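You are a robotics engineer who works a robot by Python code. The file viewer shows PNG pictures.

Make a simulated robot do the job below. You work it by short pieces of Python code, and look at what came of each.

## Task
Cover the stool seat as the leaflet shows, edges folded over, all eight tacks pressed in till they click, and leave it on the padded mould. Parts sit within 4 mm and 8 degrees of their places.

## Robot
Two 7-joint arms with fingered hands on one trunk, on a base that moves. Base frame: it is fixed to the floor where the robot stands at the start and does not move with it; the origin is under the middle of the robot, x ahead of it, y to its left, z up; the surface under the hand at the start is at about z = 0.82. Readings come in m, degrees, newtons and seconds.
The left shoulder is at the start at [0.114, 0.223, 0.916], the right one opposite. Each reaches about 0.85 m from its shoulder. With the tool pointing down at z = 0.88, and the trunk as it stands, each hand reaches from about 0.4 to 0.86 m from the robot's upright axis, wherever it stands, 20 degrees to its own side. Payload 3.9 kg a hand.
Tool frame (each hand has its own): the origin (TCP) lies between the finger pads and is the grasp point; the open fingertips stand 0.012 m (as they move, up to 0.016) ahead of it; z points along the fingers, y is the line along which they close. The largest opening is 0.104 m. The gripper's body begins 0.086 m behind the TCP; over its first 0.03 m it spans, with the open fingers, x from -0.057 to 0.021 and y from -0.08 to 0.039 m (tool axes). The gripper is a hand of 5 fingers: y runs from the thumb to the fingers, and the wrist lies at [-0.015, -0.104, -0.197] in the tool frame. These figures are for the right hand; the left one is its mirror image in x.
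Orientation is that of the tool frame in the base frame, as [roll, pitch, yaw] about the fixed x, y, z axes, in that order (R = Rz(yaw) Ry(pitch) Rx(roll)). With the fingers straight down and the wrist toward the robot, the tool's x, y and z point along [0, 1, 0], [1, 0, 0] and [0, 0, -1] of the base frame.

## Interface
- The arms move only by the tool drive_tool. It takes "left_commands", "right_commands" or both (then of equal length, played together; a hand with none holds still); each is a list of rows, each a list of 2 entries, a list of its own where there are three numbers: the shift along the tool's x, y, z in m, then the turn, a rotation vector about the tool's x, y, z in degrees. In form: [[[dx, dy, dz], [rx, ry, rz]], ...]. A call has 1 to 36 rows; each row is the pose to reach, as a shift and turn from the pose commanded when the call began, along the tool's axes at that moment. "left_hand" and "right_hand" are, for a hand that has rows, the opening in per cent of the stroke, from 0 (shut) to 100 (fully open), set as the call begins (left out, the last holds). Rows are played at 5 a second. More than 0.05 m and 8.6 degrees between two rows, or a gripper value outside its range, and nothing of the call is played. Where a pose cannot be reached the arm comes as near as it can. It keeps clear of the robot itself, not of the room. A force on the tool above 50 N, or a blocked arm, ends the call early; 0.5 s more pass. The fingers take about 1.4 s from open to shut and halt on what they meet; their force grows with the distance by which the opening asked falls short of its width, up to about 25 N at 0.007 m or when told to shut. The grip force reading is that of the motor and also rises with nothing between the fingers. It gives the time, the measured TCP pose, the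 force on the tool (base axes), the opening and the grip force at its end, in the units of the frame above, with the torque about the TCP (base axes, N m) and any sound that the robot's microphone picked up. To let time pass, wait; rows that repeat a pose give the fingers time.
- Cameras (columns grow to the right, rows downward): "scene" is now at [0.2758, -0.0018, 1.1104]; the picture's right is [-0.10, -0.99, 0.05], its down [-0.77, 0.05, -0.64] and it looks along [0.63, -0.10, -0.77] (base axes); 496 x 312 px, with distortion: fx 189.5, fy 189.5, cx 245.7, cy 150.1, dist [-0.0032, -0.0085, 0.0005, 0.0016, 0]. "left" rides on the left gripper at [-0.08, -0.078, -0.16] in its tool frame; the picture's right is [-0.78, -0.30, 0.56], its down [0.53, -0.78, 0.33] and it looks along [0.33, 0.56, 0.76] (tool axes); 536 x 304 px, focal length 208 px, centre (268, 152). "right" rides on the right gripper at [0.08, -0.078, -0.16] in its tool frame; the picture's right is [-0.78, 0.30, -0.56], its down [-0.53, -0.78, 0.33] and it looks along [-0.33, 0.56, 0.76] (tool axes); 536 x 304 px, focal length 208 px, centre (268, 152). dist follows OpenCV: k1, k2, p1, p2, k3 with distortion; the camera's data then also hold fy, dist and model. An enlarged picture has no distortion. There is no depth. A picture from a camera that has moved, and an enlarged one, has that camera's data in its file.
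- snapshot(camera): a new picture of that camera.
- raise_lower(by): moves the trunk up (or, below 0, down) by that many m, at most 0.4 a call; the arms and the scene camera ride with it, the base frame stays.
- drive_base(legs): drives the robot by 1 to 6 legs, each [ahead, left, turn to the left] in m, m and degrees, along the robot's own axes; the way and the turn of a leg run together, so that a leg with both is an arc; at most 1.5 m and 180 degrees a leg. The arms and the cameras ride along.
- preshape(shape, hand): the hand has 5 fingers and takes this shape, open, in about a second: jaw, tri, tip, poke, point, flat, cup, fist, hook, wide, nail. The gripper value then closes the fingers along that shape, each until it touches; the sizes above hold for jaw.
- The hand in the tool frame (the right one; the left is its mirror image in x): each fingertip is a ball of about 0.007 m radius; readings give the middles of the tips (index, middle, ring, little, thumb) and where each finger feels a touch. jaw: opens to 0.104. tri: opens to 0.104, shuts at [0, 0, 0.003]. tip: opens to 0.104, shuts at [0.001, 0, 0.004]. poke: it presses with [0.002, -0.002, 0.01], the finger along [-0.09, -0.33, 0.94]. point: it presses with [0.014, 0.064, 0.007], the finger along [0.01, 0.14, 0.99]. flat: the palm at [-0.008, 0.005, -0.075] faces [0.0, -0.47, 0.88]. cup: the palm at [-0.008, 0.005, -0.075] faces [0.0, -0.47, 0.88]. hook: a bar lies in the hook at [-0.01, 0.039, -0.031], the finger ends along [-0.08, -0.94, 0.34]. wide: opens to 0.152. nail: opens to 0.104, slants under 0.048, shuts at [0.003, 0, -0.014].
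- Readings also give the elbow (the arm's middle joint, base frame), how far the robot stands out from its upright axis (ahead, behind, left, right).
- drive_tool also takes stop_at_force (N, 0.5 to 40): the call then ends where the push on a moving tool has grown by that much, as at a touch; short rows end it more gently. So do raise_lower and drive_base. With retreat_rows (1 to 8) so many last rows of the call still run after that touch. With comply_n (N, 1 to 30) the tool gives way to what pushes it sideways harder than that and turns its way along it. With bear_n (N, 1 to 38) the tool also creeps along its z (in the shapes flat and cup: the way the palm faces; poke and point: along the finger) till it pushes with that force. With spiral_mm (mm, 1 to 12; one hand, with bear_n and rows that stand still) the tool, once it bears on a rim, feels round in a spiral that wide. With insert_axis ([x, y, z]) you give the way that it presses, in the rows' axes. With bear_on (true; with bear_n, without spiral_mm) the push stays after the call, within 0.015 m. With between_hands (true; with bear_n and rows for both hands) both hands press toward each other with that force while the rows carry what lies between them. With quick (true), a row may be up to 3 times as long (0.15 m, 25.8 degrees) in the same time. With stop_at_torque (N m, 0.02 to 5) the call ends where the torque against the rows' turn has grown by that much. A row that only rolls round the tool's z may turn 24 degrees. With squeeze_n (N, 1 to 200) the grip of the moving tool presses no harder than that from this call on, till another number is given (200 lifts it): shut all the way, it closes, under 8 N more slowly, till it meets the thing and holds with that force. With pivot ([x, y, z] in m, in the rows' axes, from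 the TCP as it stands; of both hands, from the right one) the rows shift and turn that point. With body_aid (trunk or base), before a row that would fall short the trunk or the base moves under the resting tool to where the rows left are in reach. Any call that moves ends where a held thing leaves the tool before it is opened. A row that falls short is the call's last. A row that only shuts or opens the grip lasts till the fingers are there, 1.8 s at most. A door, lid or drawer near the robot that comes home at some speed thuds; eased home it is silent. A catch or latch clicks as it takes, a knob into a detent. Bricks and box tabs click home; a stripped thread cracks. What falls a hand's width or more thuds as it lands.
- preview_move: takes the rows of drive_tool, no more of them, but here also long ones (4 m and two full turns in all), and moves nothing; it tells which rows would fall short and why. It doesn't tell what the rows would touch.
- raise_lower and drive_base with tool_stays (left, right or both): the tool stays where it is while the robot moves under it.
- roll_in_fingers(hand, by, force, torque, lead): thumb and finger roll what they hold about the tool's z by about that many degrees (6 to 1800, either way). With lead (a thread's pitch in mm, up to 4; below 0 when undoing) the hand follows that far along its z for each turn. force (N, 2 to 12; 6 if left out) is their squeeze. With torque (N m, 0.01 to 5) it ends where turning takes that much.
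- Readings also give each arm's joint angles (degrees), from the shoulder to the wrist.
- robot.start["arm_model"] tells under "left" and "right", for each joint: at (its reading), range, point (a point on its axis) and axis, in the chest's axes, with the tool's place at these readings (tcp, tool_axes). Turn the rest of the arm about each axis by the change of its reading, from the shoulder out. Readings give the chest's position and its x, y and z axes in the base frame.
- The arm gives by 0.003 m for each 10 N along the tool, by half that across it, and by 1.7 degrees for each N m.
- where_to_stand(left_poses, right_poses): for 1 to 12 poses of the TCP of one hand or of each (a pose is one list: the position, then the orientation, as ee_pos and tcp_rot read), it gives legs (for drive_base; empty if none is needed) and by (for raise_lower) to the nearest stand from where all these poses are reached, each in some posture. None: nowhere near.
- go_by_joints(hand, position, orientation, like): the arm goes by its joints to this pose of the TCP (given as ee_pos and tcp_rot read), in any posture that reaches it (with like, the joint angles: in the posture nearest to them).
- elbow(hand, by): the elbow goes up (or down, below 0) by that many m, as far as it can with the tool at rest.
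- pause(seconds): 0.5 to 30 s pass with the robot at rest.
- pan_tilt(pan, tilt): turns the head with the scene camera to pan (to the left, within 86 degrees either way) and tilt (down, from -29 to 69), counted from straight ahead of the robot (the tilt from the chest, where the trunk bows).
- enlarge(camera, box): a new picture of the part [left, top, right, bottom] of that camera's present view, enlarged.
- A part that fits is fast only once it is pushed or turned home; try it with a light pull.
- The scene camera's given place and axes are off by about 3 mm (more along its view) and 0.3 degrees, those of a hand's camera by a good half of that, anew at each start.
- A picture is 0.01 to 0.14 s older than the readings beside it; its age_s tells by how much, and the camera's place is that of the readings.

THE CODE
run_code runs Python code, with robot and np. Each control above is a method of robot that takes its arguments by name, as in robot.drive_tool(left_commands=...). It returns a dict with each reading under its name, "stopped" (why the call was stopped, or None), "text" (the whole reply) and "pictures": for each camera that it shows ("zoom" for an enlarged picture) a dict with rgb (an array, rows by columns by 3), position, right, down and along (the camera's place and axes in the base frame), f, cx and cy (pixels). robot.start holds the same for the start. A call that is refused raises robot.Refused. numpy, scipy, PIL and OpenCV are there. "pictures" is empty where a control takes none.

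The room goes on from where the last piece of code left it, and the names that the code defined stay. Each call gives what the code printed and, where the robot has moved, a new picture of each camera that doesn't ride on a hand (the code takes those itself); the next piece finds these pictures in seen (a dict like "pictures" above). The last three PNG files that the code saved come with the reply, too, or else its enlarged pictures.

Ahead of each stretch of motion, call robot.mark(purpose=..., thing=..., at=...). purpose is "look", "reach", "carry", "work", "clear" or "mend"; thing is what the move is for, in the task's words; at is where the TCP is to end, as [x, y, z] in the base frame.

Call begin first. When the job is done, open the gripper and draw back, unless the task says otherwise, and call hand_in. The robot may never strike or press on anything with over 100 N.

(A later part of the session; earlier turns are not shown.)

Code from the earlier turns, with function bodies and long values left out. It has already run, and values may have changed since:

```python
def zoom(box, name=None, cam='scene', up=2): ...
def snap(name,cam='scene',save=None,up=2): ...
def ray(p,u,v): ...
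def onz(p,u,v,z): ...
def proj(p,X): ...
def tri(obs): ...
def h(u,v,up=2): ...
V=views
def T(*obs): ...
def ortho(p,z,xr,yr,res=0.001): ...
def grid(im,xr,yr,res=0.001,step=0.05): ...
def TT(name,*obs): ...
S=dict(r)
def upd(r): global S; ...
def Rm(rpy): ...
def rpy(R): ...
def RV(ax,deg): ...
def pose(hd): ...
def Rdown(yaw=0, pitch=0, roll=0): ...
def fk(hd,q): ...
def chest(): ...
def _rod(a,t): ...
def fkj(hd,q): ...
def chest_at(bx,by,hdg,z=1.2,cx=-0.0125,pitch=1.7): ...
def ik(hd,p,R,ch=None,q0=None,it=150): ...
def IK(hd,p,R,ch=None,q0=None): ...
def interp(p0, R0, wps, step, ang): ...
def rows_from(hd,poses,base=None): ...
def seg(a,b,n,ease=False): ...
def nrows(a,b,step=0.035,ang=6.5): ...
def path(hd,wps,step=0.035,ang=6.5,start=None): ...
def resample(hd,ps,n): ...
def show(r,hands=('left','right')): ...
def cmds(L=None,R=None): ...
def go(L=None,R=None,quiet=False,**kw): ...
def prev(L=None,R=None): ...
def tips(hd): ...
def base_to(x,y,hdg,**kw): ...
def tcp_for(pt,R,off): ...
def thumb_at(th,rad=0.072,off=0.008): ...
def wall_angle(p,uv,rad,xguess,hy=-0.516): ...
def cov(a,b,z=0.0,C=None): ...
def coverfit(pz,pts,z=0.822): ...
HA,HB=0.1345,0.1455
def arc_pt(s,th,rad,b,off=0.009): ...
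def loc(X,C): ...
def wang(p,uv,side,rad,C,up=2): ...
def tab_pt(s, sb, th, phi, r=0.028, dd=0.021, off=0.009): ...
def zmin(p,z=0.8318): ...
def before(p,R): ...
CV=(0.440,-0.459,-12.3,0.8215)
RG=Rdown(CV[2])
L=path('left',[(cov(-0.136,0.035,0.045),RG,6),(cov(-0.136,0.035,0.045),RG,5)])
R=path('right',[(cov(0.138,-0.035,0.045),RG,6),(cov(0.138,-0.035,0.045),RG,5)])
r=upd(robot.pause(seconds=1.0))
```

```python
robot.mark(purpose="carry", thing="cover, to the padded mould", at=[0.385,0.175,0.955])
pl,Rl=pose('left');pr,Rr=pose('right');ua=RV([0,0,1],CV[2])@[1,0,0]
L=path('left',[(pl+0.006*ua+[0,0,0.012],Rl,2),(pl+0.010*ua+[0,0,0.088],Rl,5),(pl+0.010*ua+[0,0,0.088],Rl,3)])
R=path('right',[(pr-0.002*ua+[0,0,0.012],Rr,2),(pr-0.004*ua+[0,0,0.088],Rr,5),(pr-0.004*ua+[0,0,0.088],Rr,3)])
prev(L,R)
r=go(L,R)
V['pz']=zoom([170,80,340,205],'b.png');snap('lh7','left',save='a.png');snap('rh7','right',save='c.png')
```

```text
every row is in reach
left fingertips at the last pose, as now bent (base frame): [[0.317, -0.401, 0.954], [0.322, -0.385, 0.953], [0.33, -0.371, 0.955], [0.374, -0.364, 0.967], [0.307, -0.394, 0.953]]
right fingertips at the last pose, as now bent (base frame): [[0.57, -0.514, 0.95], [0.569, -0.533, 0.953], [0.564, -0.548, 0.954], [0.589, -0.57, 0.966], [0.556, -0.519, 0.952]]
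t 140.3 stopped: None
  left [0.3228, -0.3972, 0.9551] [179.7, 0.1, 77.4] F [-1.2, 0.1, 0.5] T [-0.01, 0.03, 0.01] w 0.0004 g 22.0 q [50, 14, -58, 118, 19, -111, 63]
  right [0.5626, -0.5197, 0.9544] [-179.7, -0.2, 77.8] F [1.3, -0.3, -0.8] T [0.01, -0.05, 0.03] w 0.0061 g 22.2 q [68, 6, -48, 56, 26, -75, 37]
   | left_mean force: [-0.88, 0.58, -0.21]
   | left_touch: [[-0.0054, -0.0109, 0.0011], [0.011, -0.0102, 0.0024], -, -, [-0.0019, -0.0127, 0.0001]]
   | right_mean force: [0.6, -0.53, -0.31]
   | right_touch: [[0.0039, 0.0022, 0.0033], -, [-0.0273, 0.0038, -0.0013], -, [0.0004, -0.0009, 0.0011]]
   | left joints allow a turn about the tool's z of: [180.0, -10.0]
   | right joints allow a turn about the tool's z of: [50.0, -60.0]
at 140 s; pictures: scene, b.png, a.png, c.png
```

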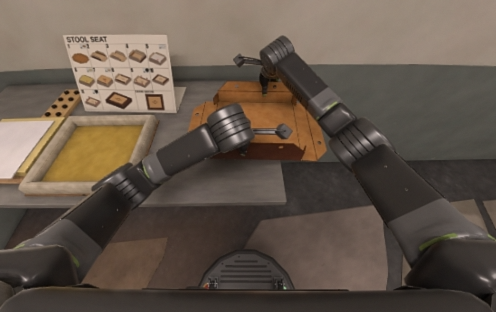

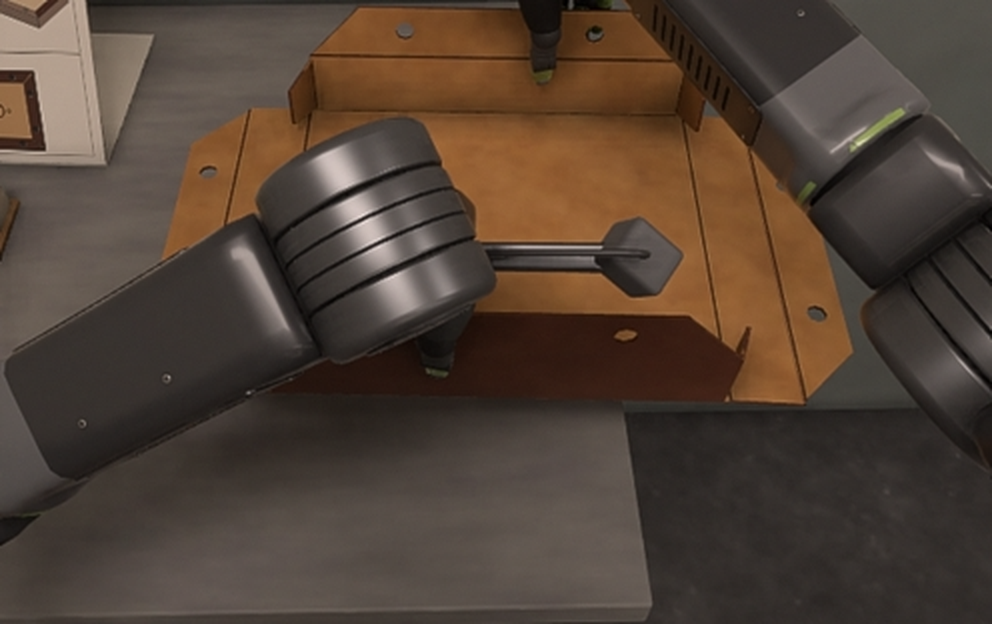

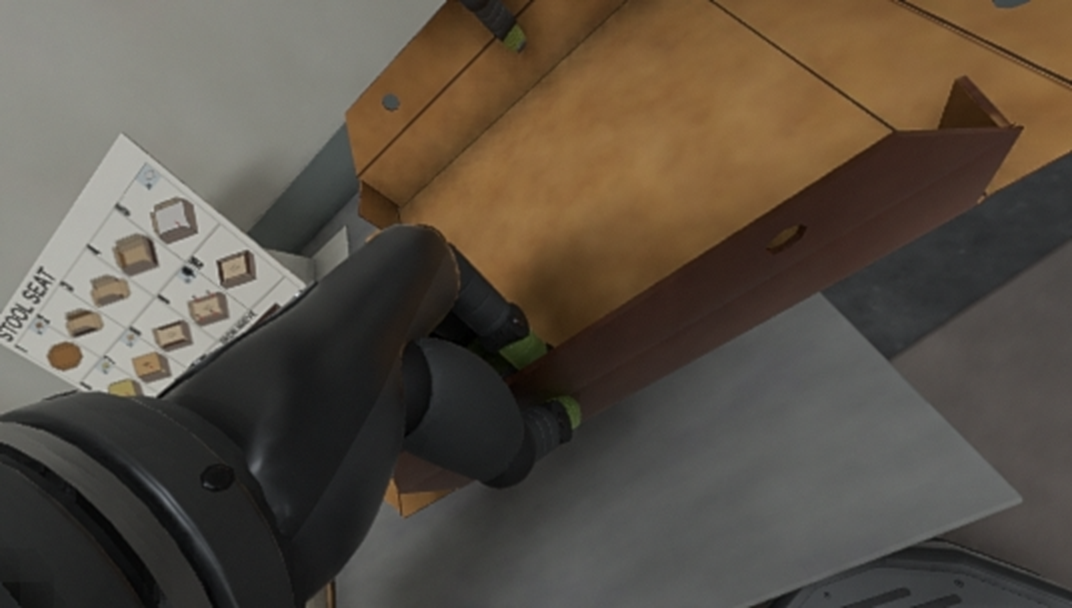

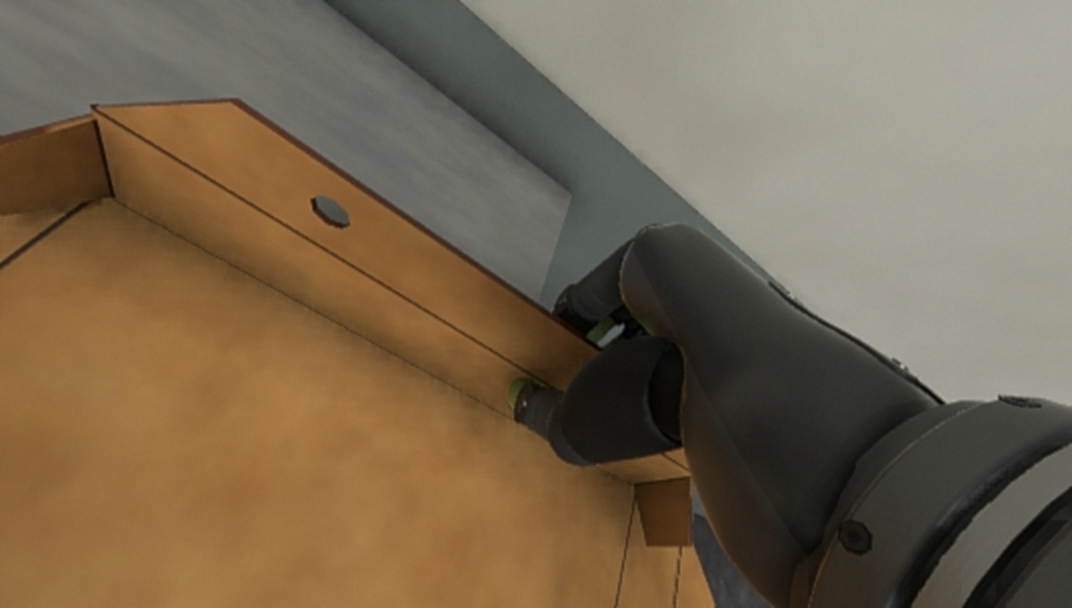

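```python
pm=V['tm']
b=[onz(pm,*h(*uv),0.826) for uv in ((131,487),(797,602),(866,125))];print(b)
tp=[onz(pm,*h(*uv),0.872) for uv in ((349,27),(858,92))];print(tp)
M=(b[0]+b[2])/2;ym=np.degrees(np.arctan2(*(b[2]-b[1])[[1,0]]));ym2=np.degrees(np.arctan2(*(b[0]-b[1])[[1,0]]))-90
print(M,ym,ym2,np.linalg.norm(b[0]-b[1]),np.linalg.norm(b[2]-b[1]))
MC=np.array([M[0]-0.004,M[1]+0.001]);MY=(ym+ym2)/2
bx,by,bh=S['robot x, y, heading'];dy=MY-CV[2]
tb=MC-(RV([0,0,1],dy)@np.array([CV[0]-bx,CV[1]-by,0]))[:2];print(tb,bh+dy)
pl0,Rl0=pose('left');pr0,Rr0=pose('right')
r=base_to(tb[0],tb[1],bh+dy);show(r)
V['pz']=zoom([165,75,345,205],'b.png');snap('lh8','left',save='a.png');snap('rh8','right',save='c.png')
```

```text
[array([0.3655, 0.3324, 0.826 ]), array([ 0.3019, -0.0281,  0.826 ]), array([ 0.6387, -0.0872,  0.826 ])]
[array([0.6833, 0.264 , 0.872 ]), array([ 0.6239, -0.0763,  0.872 ])]
[0.5021 0.1226 0.826 ] -9.957025805058832 -10.007340210198862 0.3659988879865976 0.3418895672122087
[-0.0396  0.2357] -8.482183007628848
base [-0.0371, 0.2426, -8.1] None
t 144.1 stopped: None
  left [0.3781, 0.1894, 0.9555] [-180.0, 0.1, 80.1] F [-1.6, -0.1, -0.2] T [-0.03, 0.01, -0.01] w 0.0005 g 22.1 q [50, 15, -56, 119, 20, -110, 62]
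  right [0.6227, 0.0767, 0.9554] [-180.0, 0.0, 80.5] F [0.5, -0.1, -0.5] T [0.05, 0.0, 0.01] w 0.0026 g 21.5 q [69, 4, -49, 53, 25, -75, 37]
   | left_touch: [[-0.0051, -0.0098, 0.0007], [0.0115, -0.01, 0.0015], -, -, [-0.0008, -0.0134, 0.0015]]
   | right_touch: [[0.005, 0.0014, 0.0039], [-0.0109, 0.0025, 0.0011], [-0.0271, 0.0025, -0.0007], -, [0.0002, -0.0011, 0.0035]]
at 144 s; pictures: scene, b.png, a.png, c.png
```

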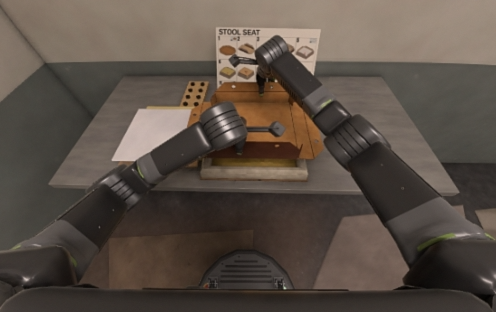

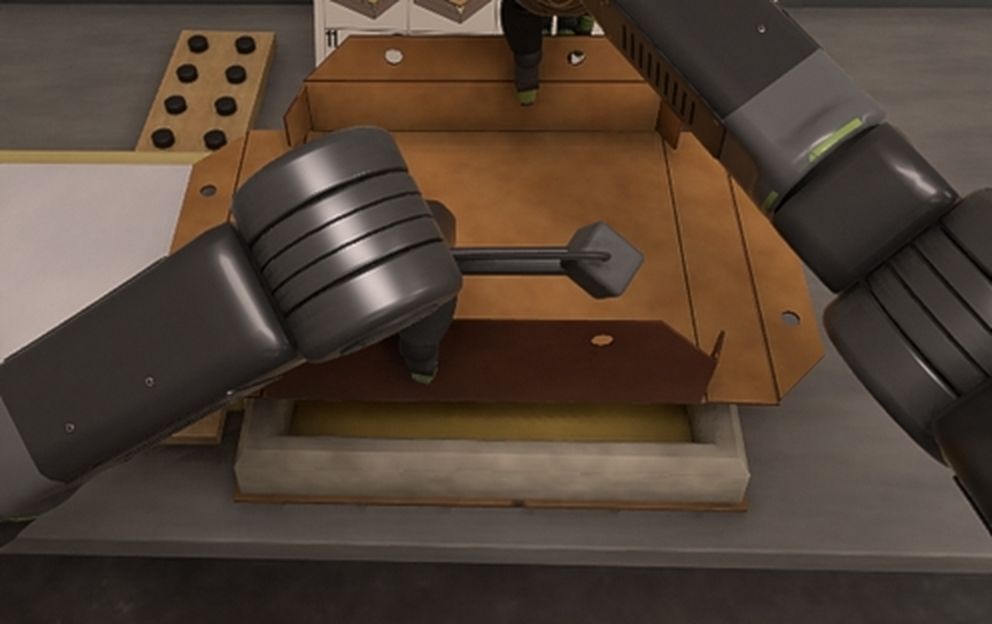

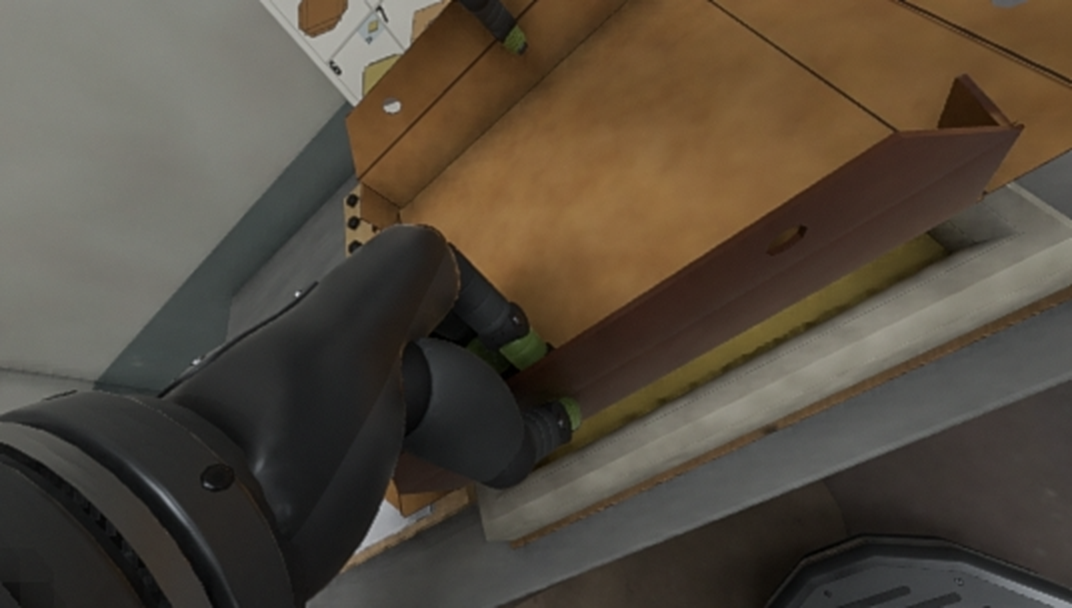

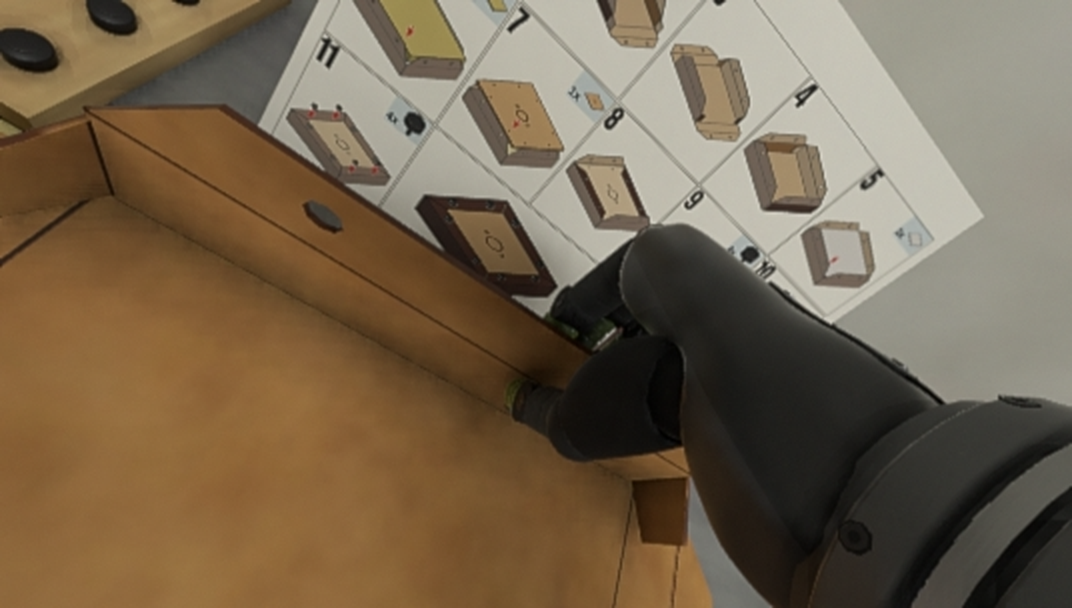

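```python
V['pa']=zoom([190,140,273,192],'a.png');V['pb']=zoom([250,140,333,192],'b.png')
pz=V['pz']
b2=[onz(pz,*h(*uv),0.824) for uv in ((235,501),(747,510))];print(b2,np.linalg.norm(b2[0]-b2[1]),np.degrees(np.arctan2(*(b2[0]-b2[1])[[1,0]]))-90)
for z in (0.905,0.91,0.915):
    print(z,coverfit(pz,[((-HA,-HB),(705,403)),((HA,-HB),(660,132)),((HA,HB),(307,131))],z))
print(T(('pz',705,403,2),('lh8',983,196,2)),T(('pz',307,131,2),('rh8',107,196,2)),T(('pz',660,132,2),('rh8',631,480,2)))
print(T(('pz',235,501,2),('lh8',513,548,2)),T(('pz',519,504,2),('lh8',769,430,2)))
```

```text
[array([0.3634, 0.3322, 0.824 ]), array([ 0.3015, -0.0287,  0.824 ])] 0.3662222946411065 -9.733829722670066
0.905 (array([0.5064, 0.1283]), np.float64(-9.601505666996495), np.float64(0.005365048651774229))
0.91 (array([0.5013, 0.1297]), np.float64(-9.60150566699651), np.float64(0.003433498135139157))
0.915 (array([0.4962, 0.1312]), np.float64(-9.601505666996506), np.float64(0.0018697903040897634))
(array([0.3409, 0.0085, 0.91  ]), [0.0002, 0.0002]) (array([0.6447, 0.2526, 0.9212]), [0.0008, 0.0008]) (array([ 0.6044, -0.0349,  0.9137]), [0.0024, 0.0024])
(array([0.3629, 0.332 , 0.8239]), [0.0005, 0.0005]) (array([0.3286, 0.1312, 0.8277]), [0.0002, 0.0002])
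at 144 s; pictures: a.png, b.png
```

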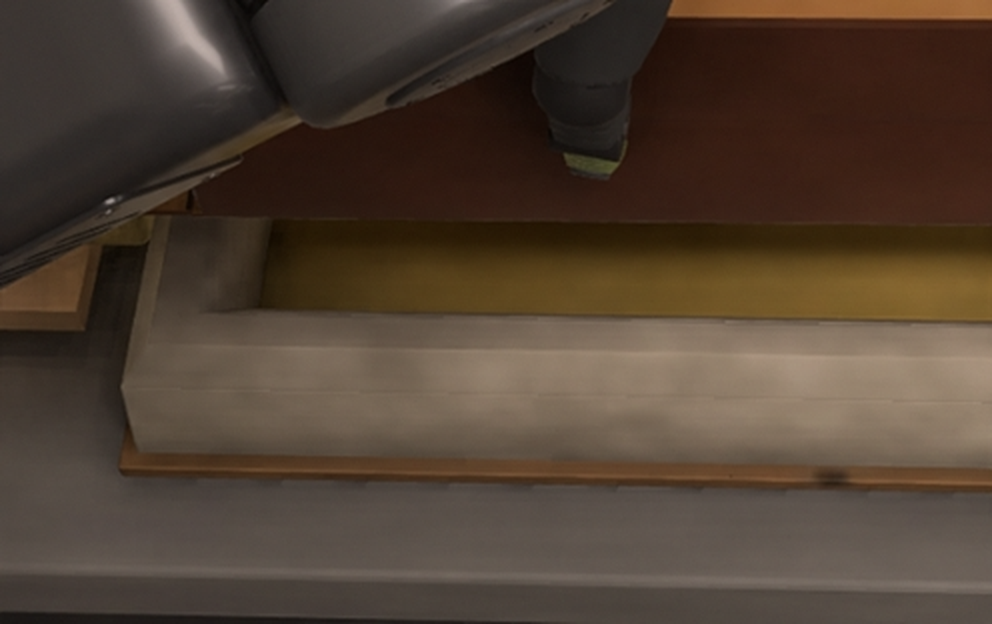

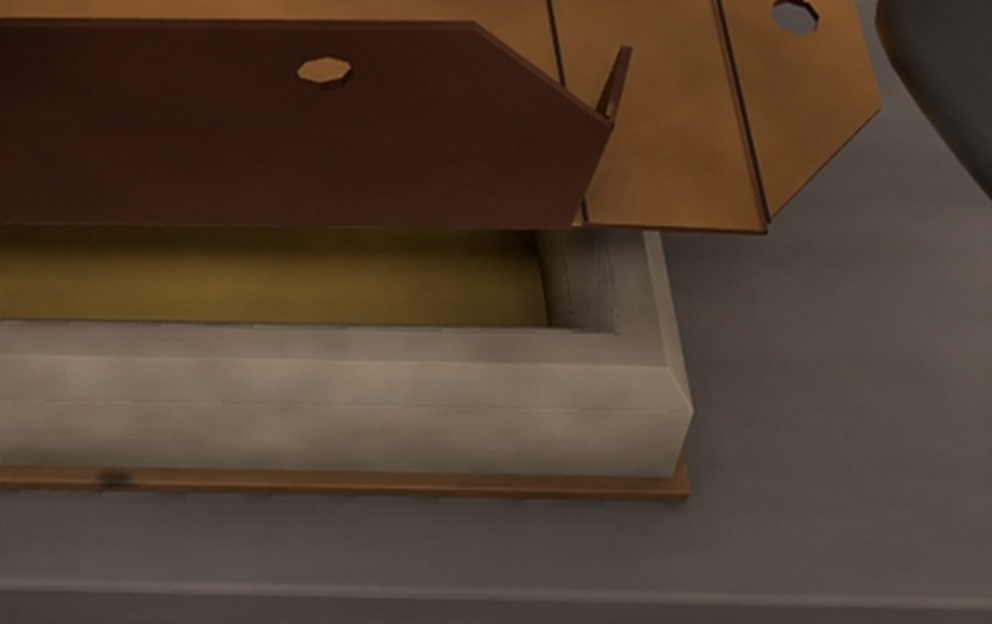

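```python
MS=(0.501,0.1229,-9.75,0.841)
print(loc(onz(V['pa'],*h(198,215),0.912),MS),loc(onz(V['pb'],*h(571,228),0.909),MS))
pl,Rl=pose('left');pr,Rr=pose('right')
d=np.array([0.0005,-0.007,-0.03])
L=path('left',[(pl+d,Rl,4)]);R=path('right',[(pr+d,Rr,4)])
r=go(L,R)
V['pa']=zoom([190,145,273,197],'a.png');V['pb']=zoom([250,145,333,197],'b.png');snap('lh8','left',save='c.png');snap('rh8','right')
V['pz']=zoom([165,75,345,205])
```

```text
[-0.1407  0.1501  0.071 ] [-0.1374 -0.1378  0.068 ]
t 146.3 stopped: None
  left [0.3793, 0.1845, 0.9243] [-179.9, 0.0, 80.1] F [-1.2, -0.3, 0.2] T [-0.01, -0.01, -0.06] w 0.0004 g 22.3 q [47, 16, -59, 116, 17, -105, 63]
  right [0.6241, 0.0734, 0.9244] [-179.9, -0.1, 80.5] F [0.3, -0.1, -1.0] T [0.01, -0.05, 0.02] w 0.0023 g 21.9 q [67, 3, -50, 50, 24, -71, 37]
   | left_touch: [[-0.0048, -0.0109, 0.0003], [0.0097, -0.0114, 0.0009], -, -, [-0.0007, -0.0129, 0.001]]
   | right_touch: [[0.0062, 0.0014, 0.0039], [-0.0112, 0.0005, 0.0011], [-0.0268, 0.0024, -0.0009], -, [0.0009, -0.0019, 0.003]]
   | left joints allow a turn about the tool's z of: [180.0, -90.0]
   | right joints allow a turn about the tool's z of: [40.0, -50.0]
at 146 s; pictures: scene, a.png, b.png, c.png
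```

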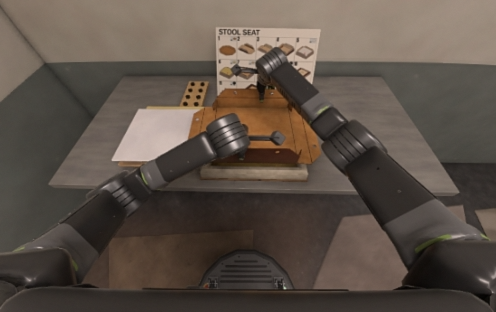

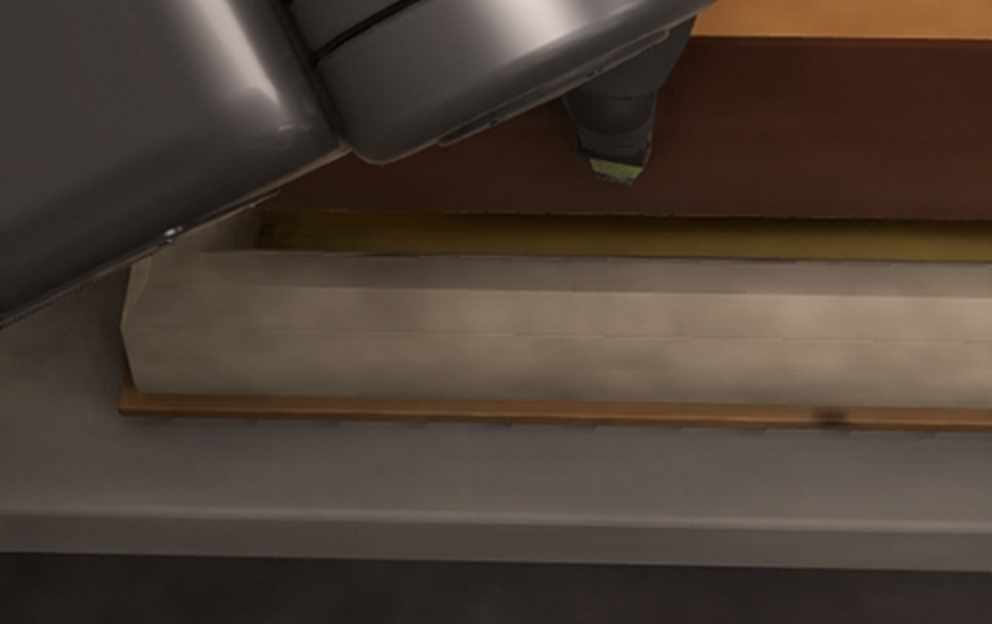

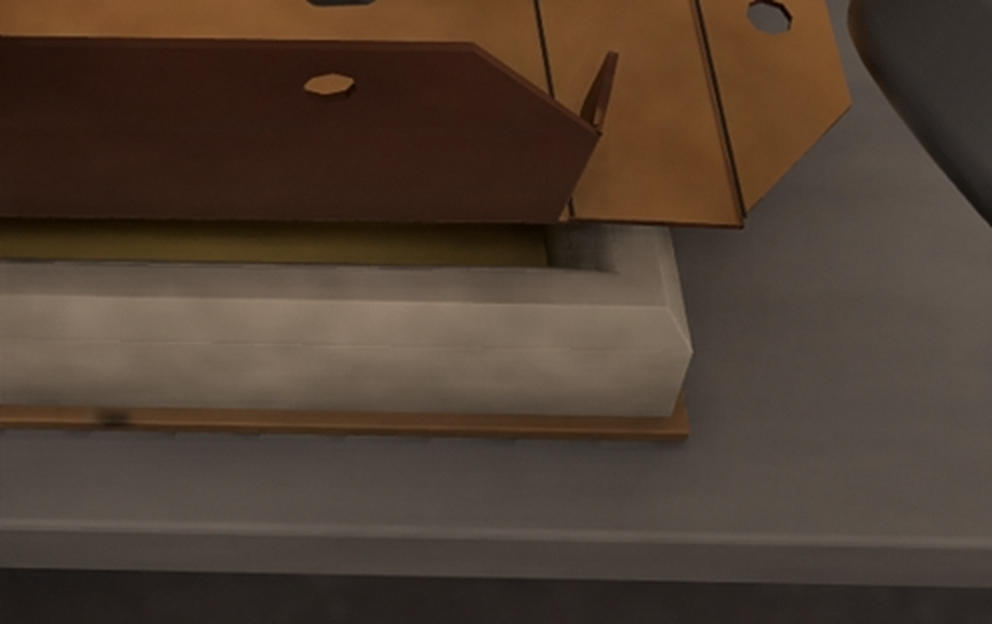

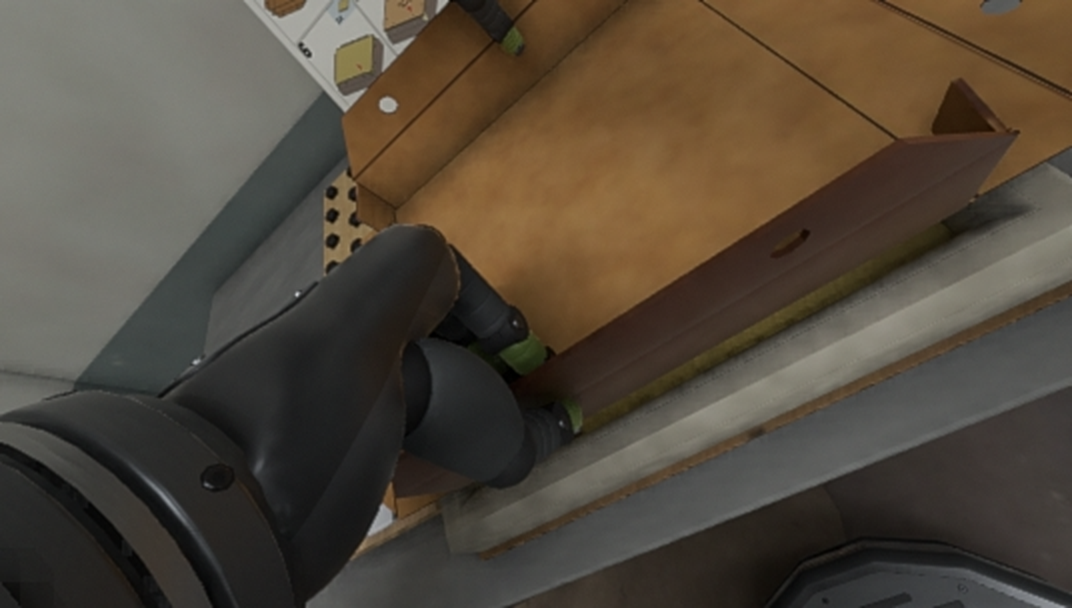

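```python
print(loc(onz(V['pb'],*h(571,222),0.878),MS),loc(onz(V['pb'],*h(688,434),0.824),MS),loc(onz(V['pa'],*h(120,410),0.824),MS))
robot.mark(purpose="work", thing="cover, press into the padded mould", at=[0.379,0.182,0.886])
pl,Rl=pose('left');pr,Rr=pose('right')
d=np.array([0.0,-0.002,-0.02])
L=path('left',[(pl+[0,-0.002,-0.004],Rl,1),(pl+d,Rl,5),(pl+d,Rl,3)]);R=path('right',[(pr+[0,-0.002,-0.004],Rr,1),(pr+d,Rr,5),(pr+d,Rr,3)])
r=go(L,R,stop_at_force=14)
V['pz']=zoom([165,75,345,205],'a.png');snap('lh8','left',save='c.png');snap('rh8','right',save='b.png')
```

```text
[-0.1345 -0.1449  0.037 ] [-0.1705 -0.1841 -0.017 ] [-0.1703  0.1838 -0.017 ]
t 148.3 stopped: None
  left [0.3794, 0.1829, 0.9087] [-180.0, 0.2, 80.1] F [-1.7, 0.8, 7.4] T [0.0, 0.08, -0.01] w 0.0002 g 22.3 q [45, 16, -60, 115, 15, -102, 63]
  right [0.6245, 0.0707, 0.9063] [179.9, 0.0, 80.6] F [1.0, -1.9, 3.5] T [0.0, 0.02, 0.03] w 0.0023 g 21.5 q [66, 3, -50, 48, 24, -68, 36]
   | left_mean force: [-1.44, 1.24, 7.28]
   | left_touch: [[-0.0047, -0.0109, 0.0008], [0.0109, -0.0114, 0.001], -, -, [-0.0013, -0.0148, 0.0003]]
   | right_mean force: [0.7, -1.43, 4.5]
   | right_touch: [[0.0059, 0.0013, 0.0041], [-0.0097, 0.0004, -0.0001], [-0.0282, 0.0019, 0.0008], -, [-0.0005, -0.0018, 0.0028]]
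   | left joints allow a turn about the tool's z of: [180.0, -20.0]
   | right joints allow a turn about the tool's z of: [40.0, -50.0]
at 148 s; pictures: scene, a.png, c.png, b.png
```

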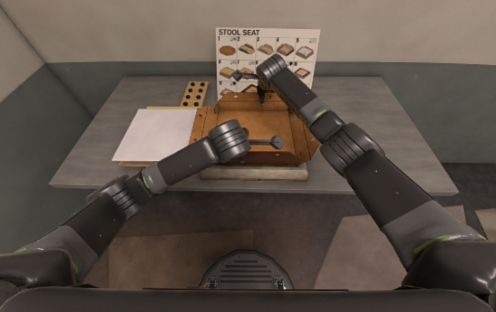

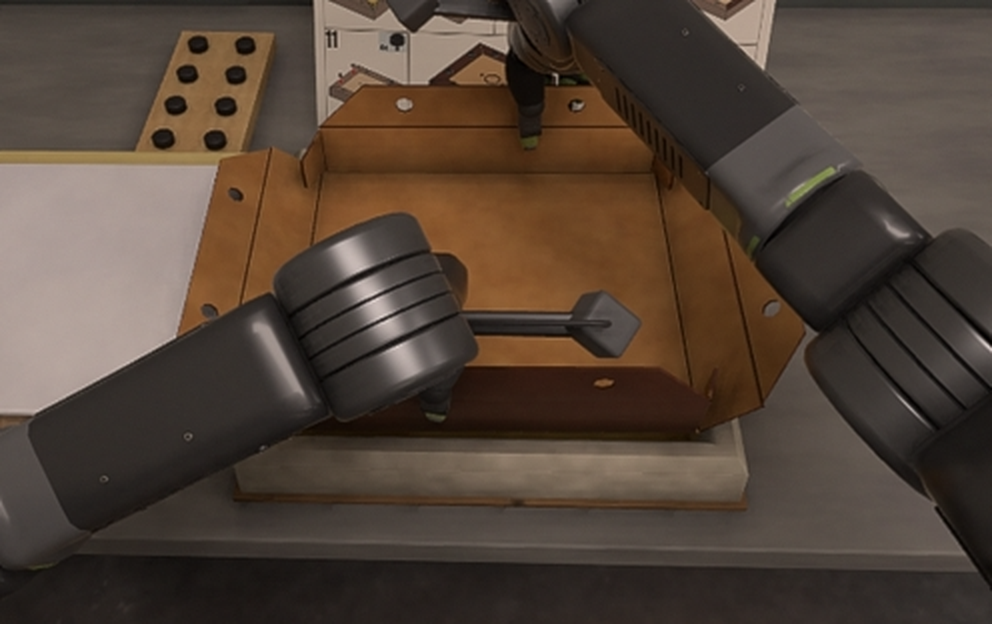

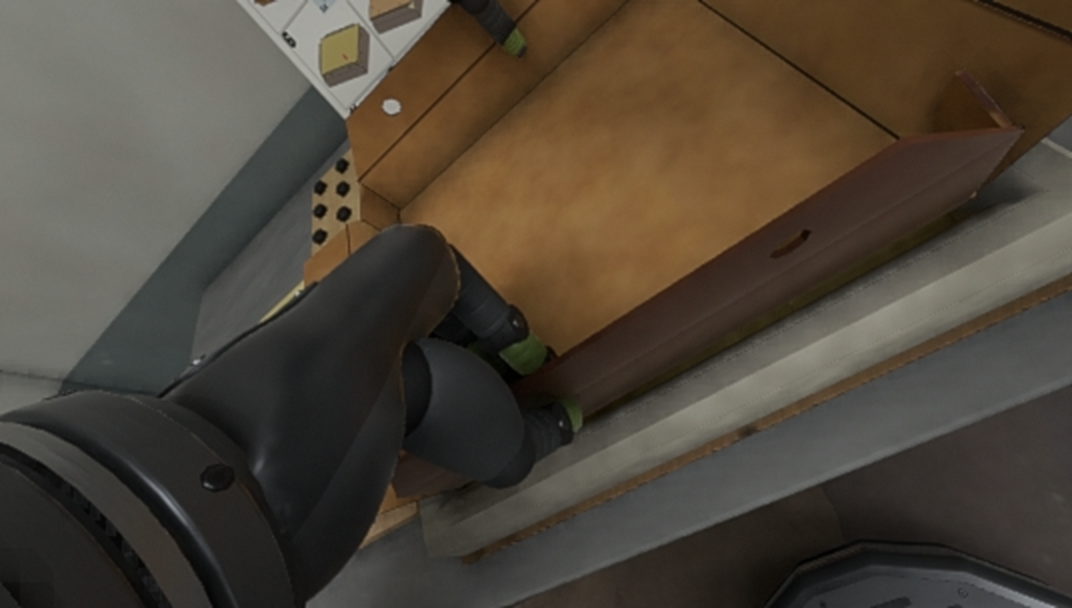

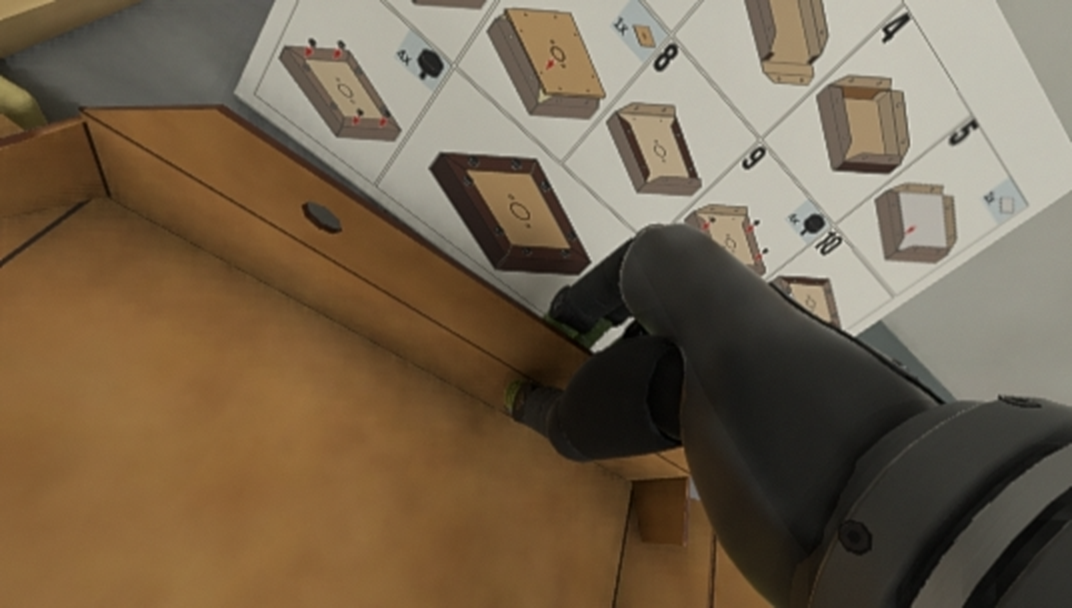

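```python
pl,Rl=pose('left');pr,Rr=pose('right')
L=path('left',[(pl+[0,0,-0.021],Rl,7),(pl+[0,0,-0.021],Rl,2)]);R=path('right',[(pr+[0,0,-0.020],Rr,7),(pr+[0,0,-0.020],Rr,2)])
r=go(L,R,stop_at_force=9)
V['pz']=zoom([165,75,345,205],'a.png');snap('lh8','left',save='c.png');snap('rh8','right',save='b.png')
```

```text
t 149.9 stopped: stopped in row 6 (left hand): the force on the tool changed by as much as was asked; the commanded pose now lies on the row's line, as far along as the tool got
  left [0.3819, 0.1834, 0.9018] [-179.9, 0.1, 80.0] F [-1.7, 1.7, 2.9] T [-0.02, 0.01, -0.04] w 0.0 g 22.4 q [45, 16, -60, 115, 15, -102, 63]
  right [0.6254, 0.0699, 0.9006] [-179.9, 0.0, 80.5] F [1.4, -1.5, 1.5] T [-0.02, -0.02, -0.02] w 0.0022 g 22.2 q [66, 3, -50, 48, 23, -68, 36]
   | left_touch: [[-0.0053, -0.0107, 0.0006], [0.0104, -0.0108, 0.002], -, -, [-0.0015, -0.0139, 0.0002]]
   | right_touch: [[0.0055, 0.0015, 0.0045], [-0.0099, 0.0012, 0.0001], [-0.0267, 0.0013, 0.0003], -, [-0.0002, -0.0019, 0.0024]]
   | left joints allow a turn about the tool's z of: [180.0, -20.0]
   | right joints allow a turn about the tool's z of: [40.0, -50.0]
   | stopped in row 6 (left hand): the force on the tool changed by as much as was asked; the commanded pose now lies on the row's line, as far along as the tool got
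at 150 s; pictures: scene, a.png, c.png, b.png
```

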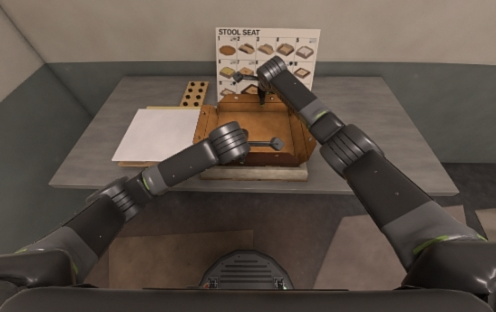

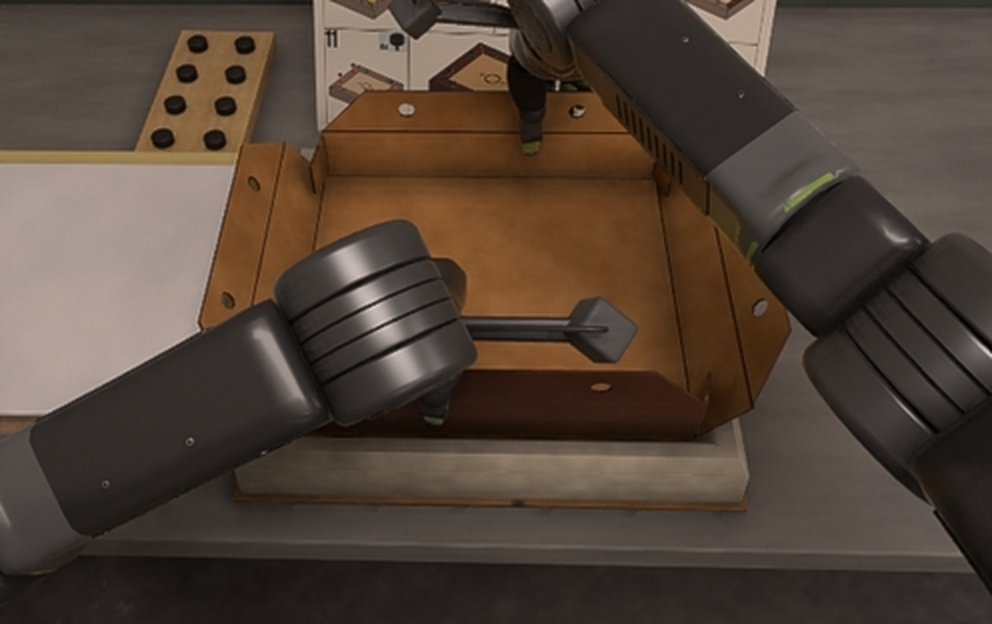

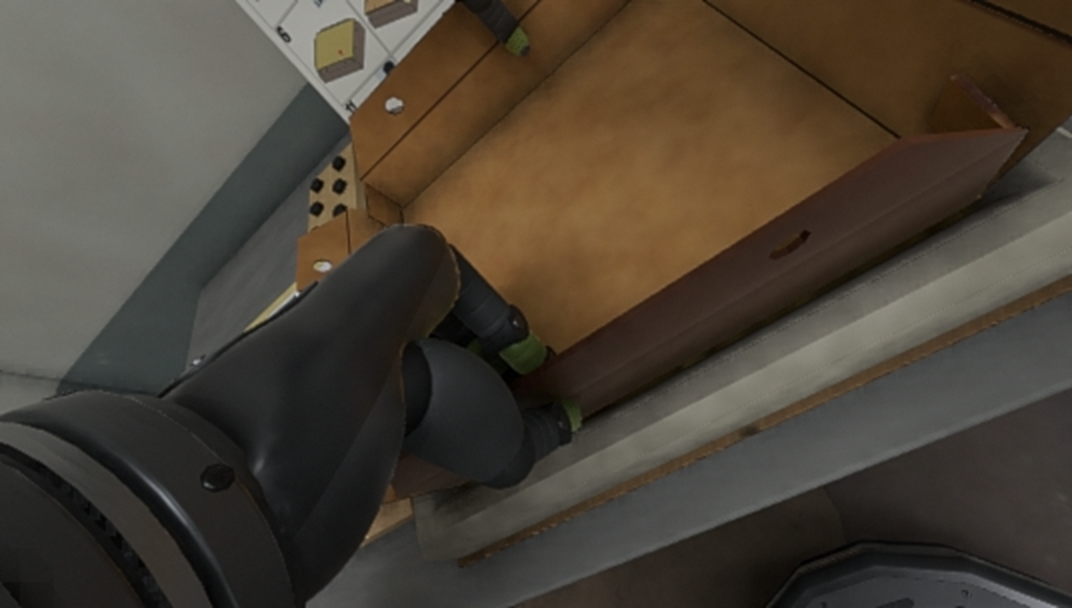

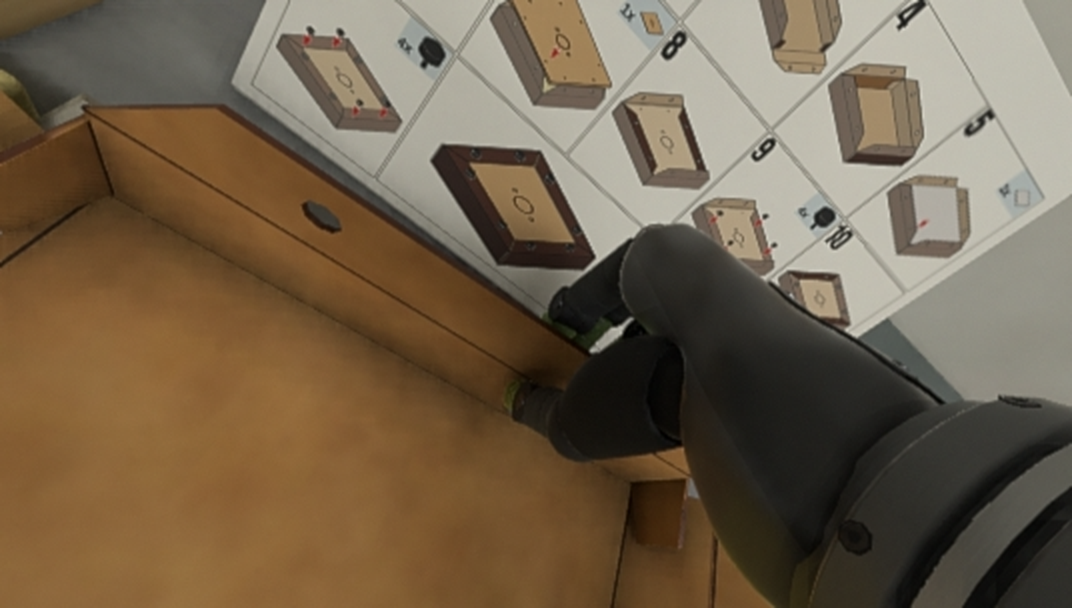

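```python
V['pb']=zoom([250,140,333,192],'b.png')
pz=V['pz']
for z in (0.852,0.856,0.86):
    print(z,[loc(onz(pz,*h(*uv),z),MS)[:2] for uv in ((696,436),(657,179),(326,177))])
V['l1']=zoom([420,40,536,150],'a.png',cam='left')
V['l2']=zoom([180,180,330,290],'c.png',cam='left')
print(loc(tips('left')[[0,4]].mean(0),MS),loc(tips('right')[[0,4]].mean(0),MS))
```

```text
0.852 [array([-0.1278, -0.1476]), array([ 0.1429, -0.1494]), array([0.1418, 0.1479])]
0.856 [array([-0.1303, -0.1465]), array([ 0.1385, -0.1482]), array([0.1373, 0.1469])]
0.86 [array([-0.1329, -0.1453]), array([ 0.134 , -0.1471]), array([0.1328, 0.146 ])]
[-0.1405  0.0369  0.06  ] [ 0.1309 -0.0279  0.0561]
at 150 s; pictures: b.png, a.png, c.png
```

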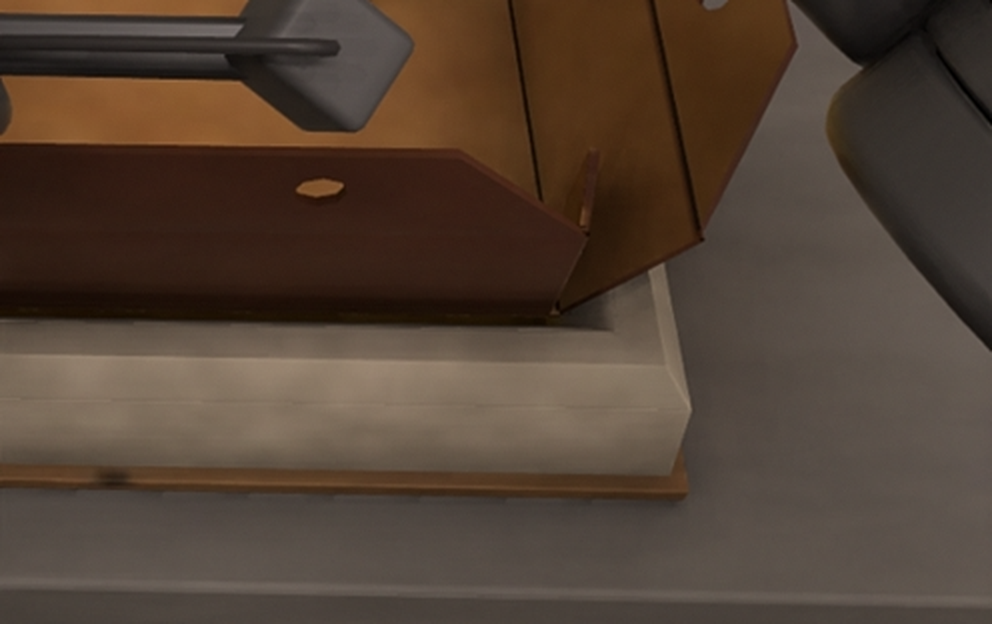

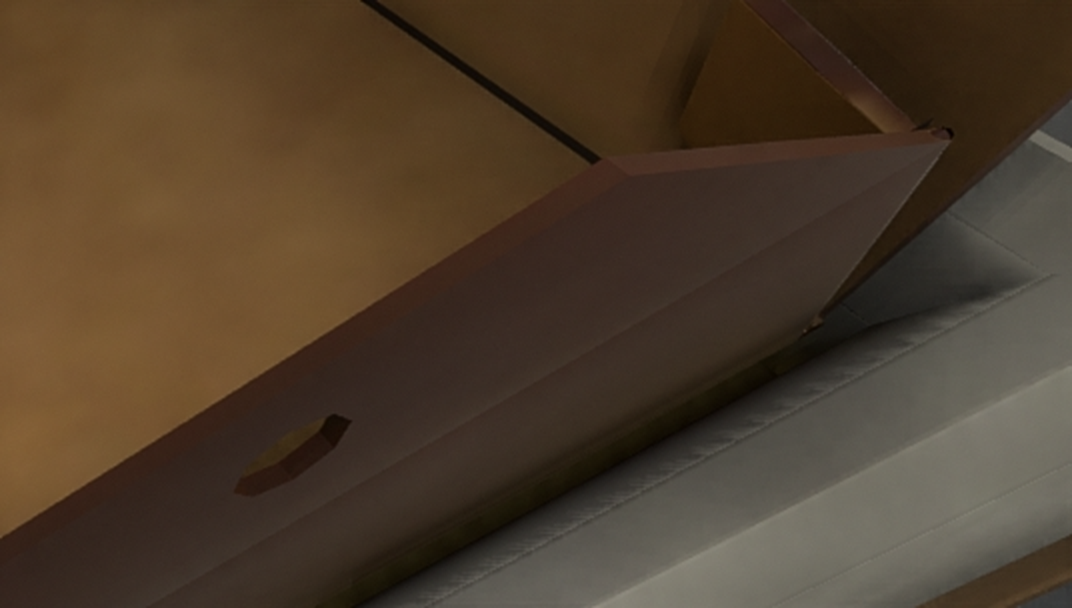

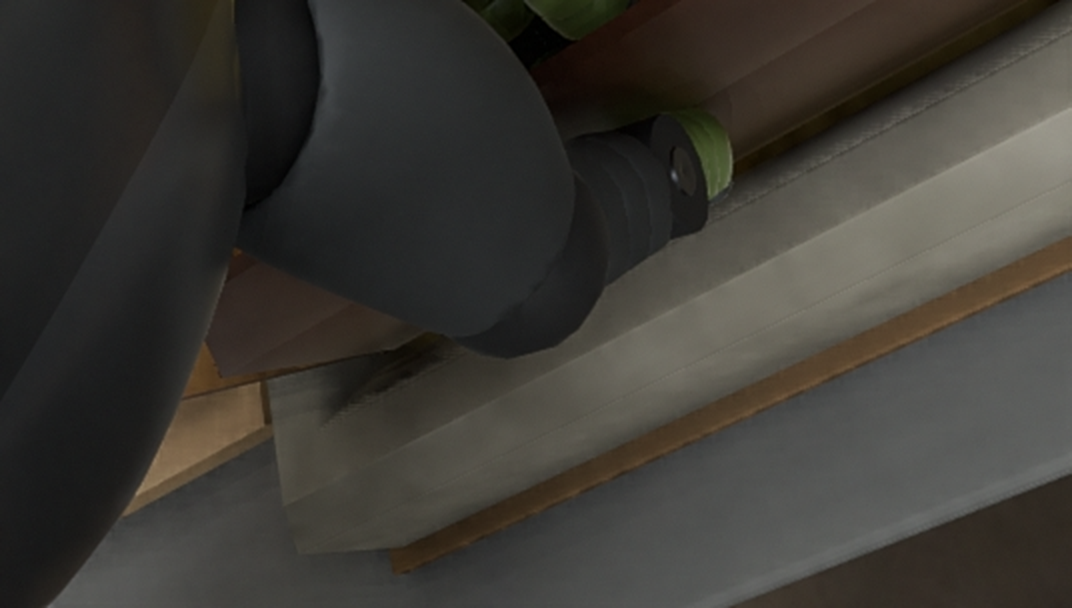

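```python
pl,Rl=pose('left');pr,Rr=pose('right')
L=path('left',[(pl+[0,0,-0.018],Rl,8),(pl+[0,0,-0.018],Rl,3)]);R=path('right',[(pr+[0,0,-0.017],Rr,8),(pr+[0,0,-0.017],Rr,3)])
r=go(L,R,stop_at_force=26)
V['pz']=zoom([165,75,345,205],'a.png');snap('lh8','left',save='c.png');snap('rh8','right',save='b.png')
```

```text
t 152.5 stopped: None
  left [0.3826, 0.1845, 0.8852] [179.9, 0.1, 80.2] F [0.0, 1.9, 3.5] T [-0.03, 0.03, -0.03] w 0.002 g 21.9 q [43, 17, -61, 113, 13, -99, 63]
  right [0.6253, 0.0721, 0.8888] [179.8, 0.0, 80.5] F [-1.7, -1.3, 9.6] T [-0.05, 0.04, -0.01] w 0.0031 g 21.2 q [65, 2, -50, 47, 23, -66, 37]
   | left_mean force: [0.98, 1.98, 4.28]
   | left_touch: [[-0.0061, -0.0093, 0.0009], [0.0098, -0.0092, 0.0018], -, -, [-0.0001, -0.0123, 0.0011]]
   | right_mean force: [-2.2, -0.18, 9.91]
   | right_touch: [[0.0069, 0.0008, 0.0047], [-0.0112, 0.0013, -0.0006], [-0.0274, 0.0011, 0.0002], -, [0.0007, -0.0024, 0.002]]
   | left joints allow a turn about the tool's z of: [180.0, -20.0]
   | right joints allow a turn about the tool's z of: [40.0, -50.0]
at 153 s; pictures: scene, a.png, c.png, b.png
```

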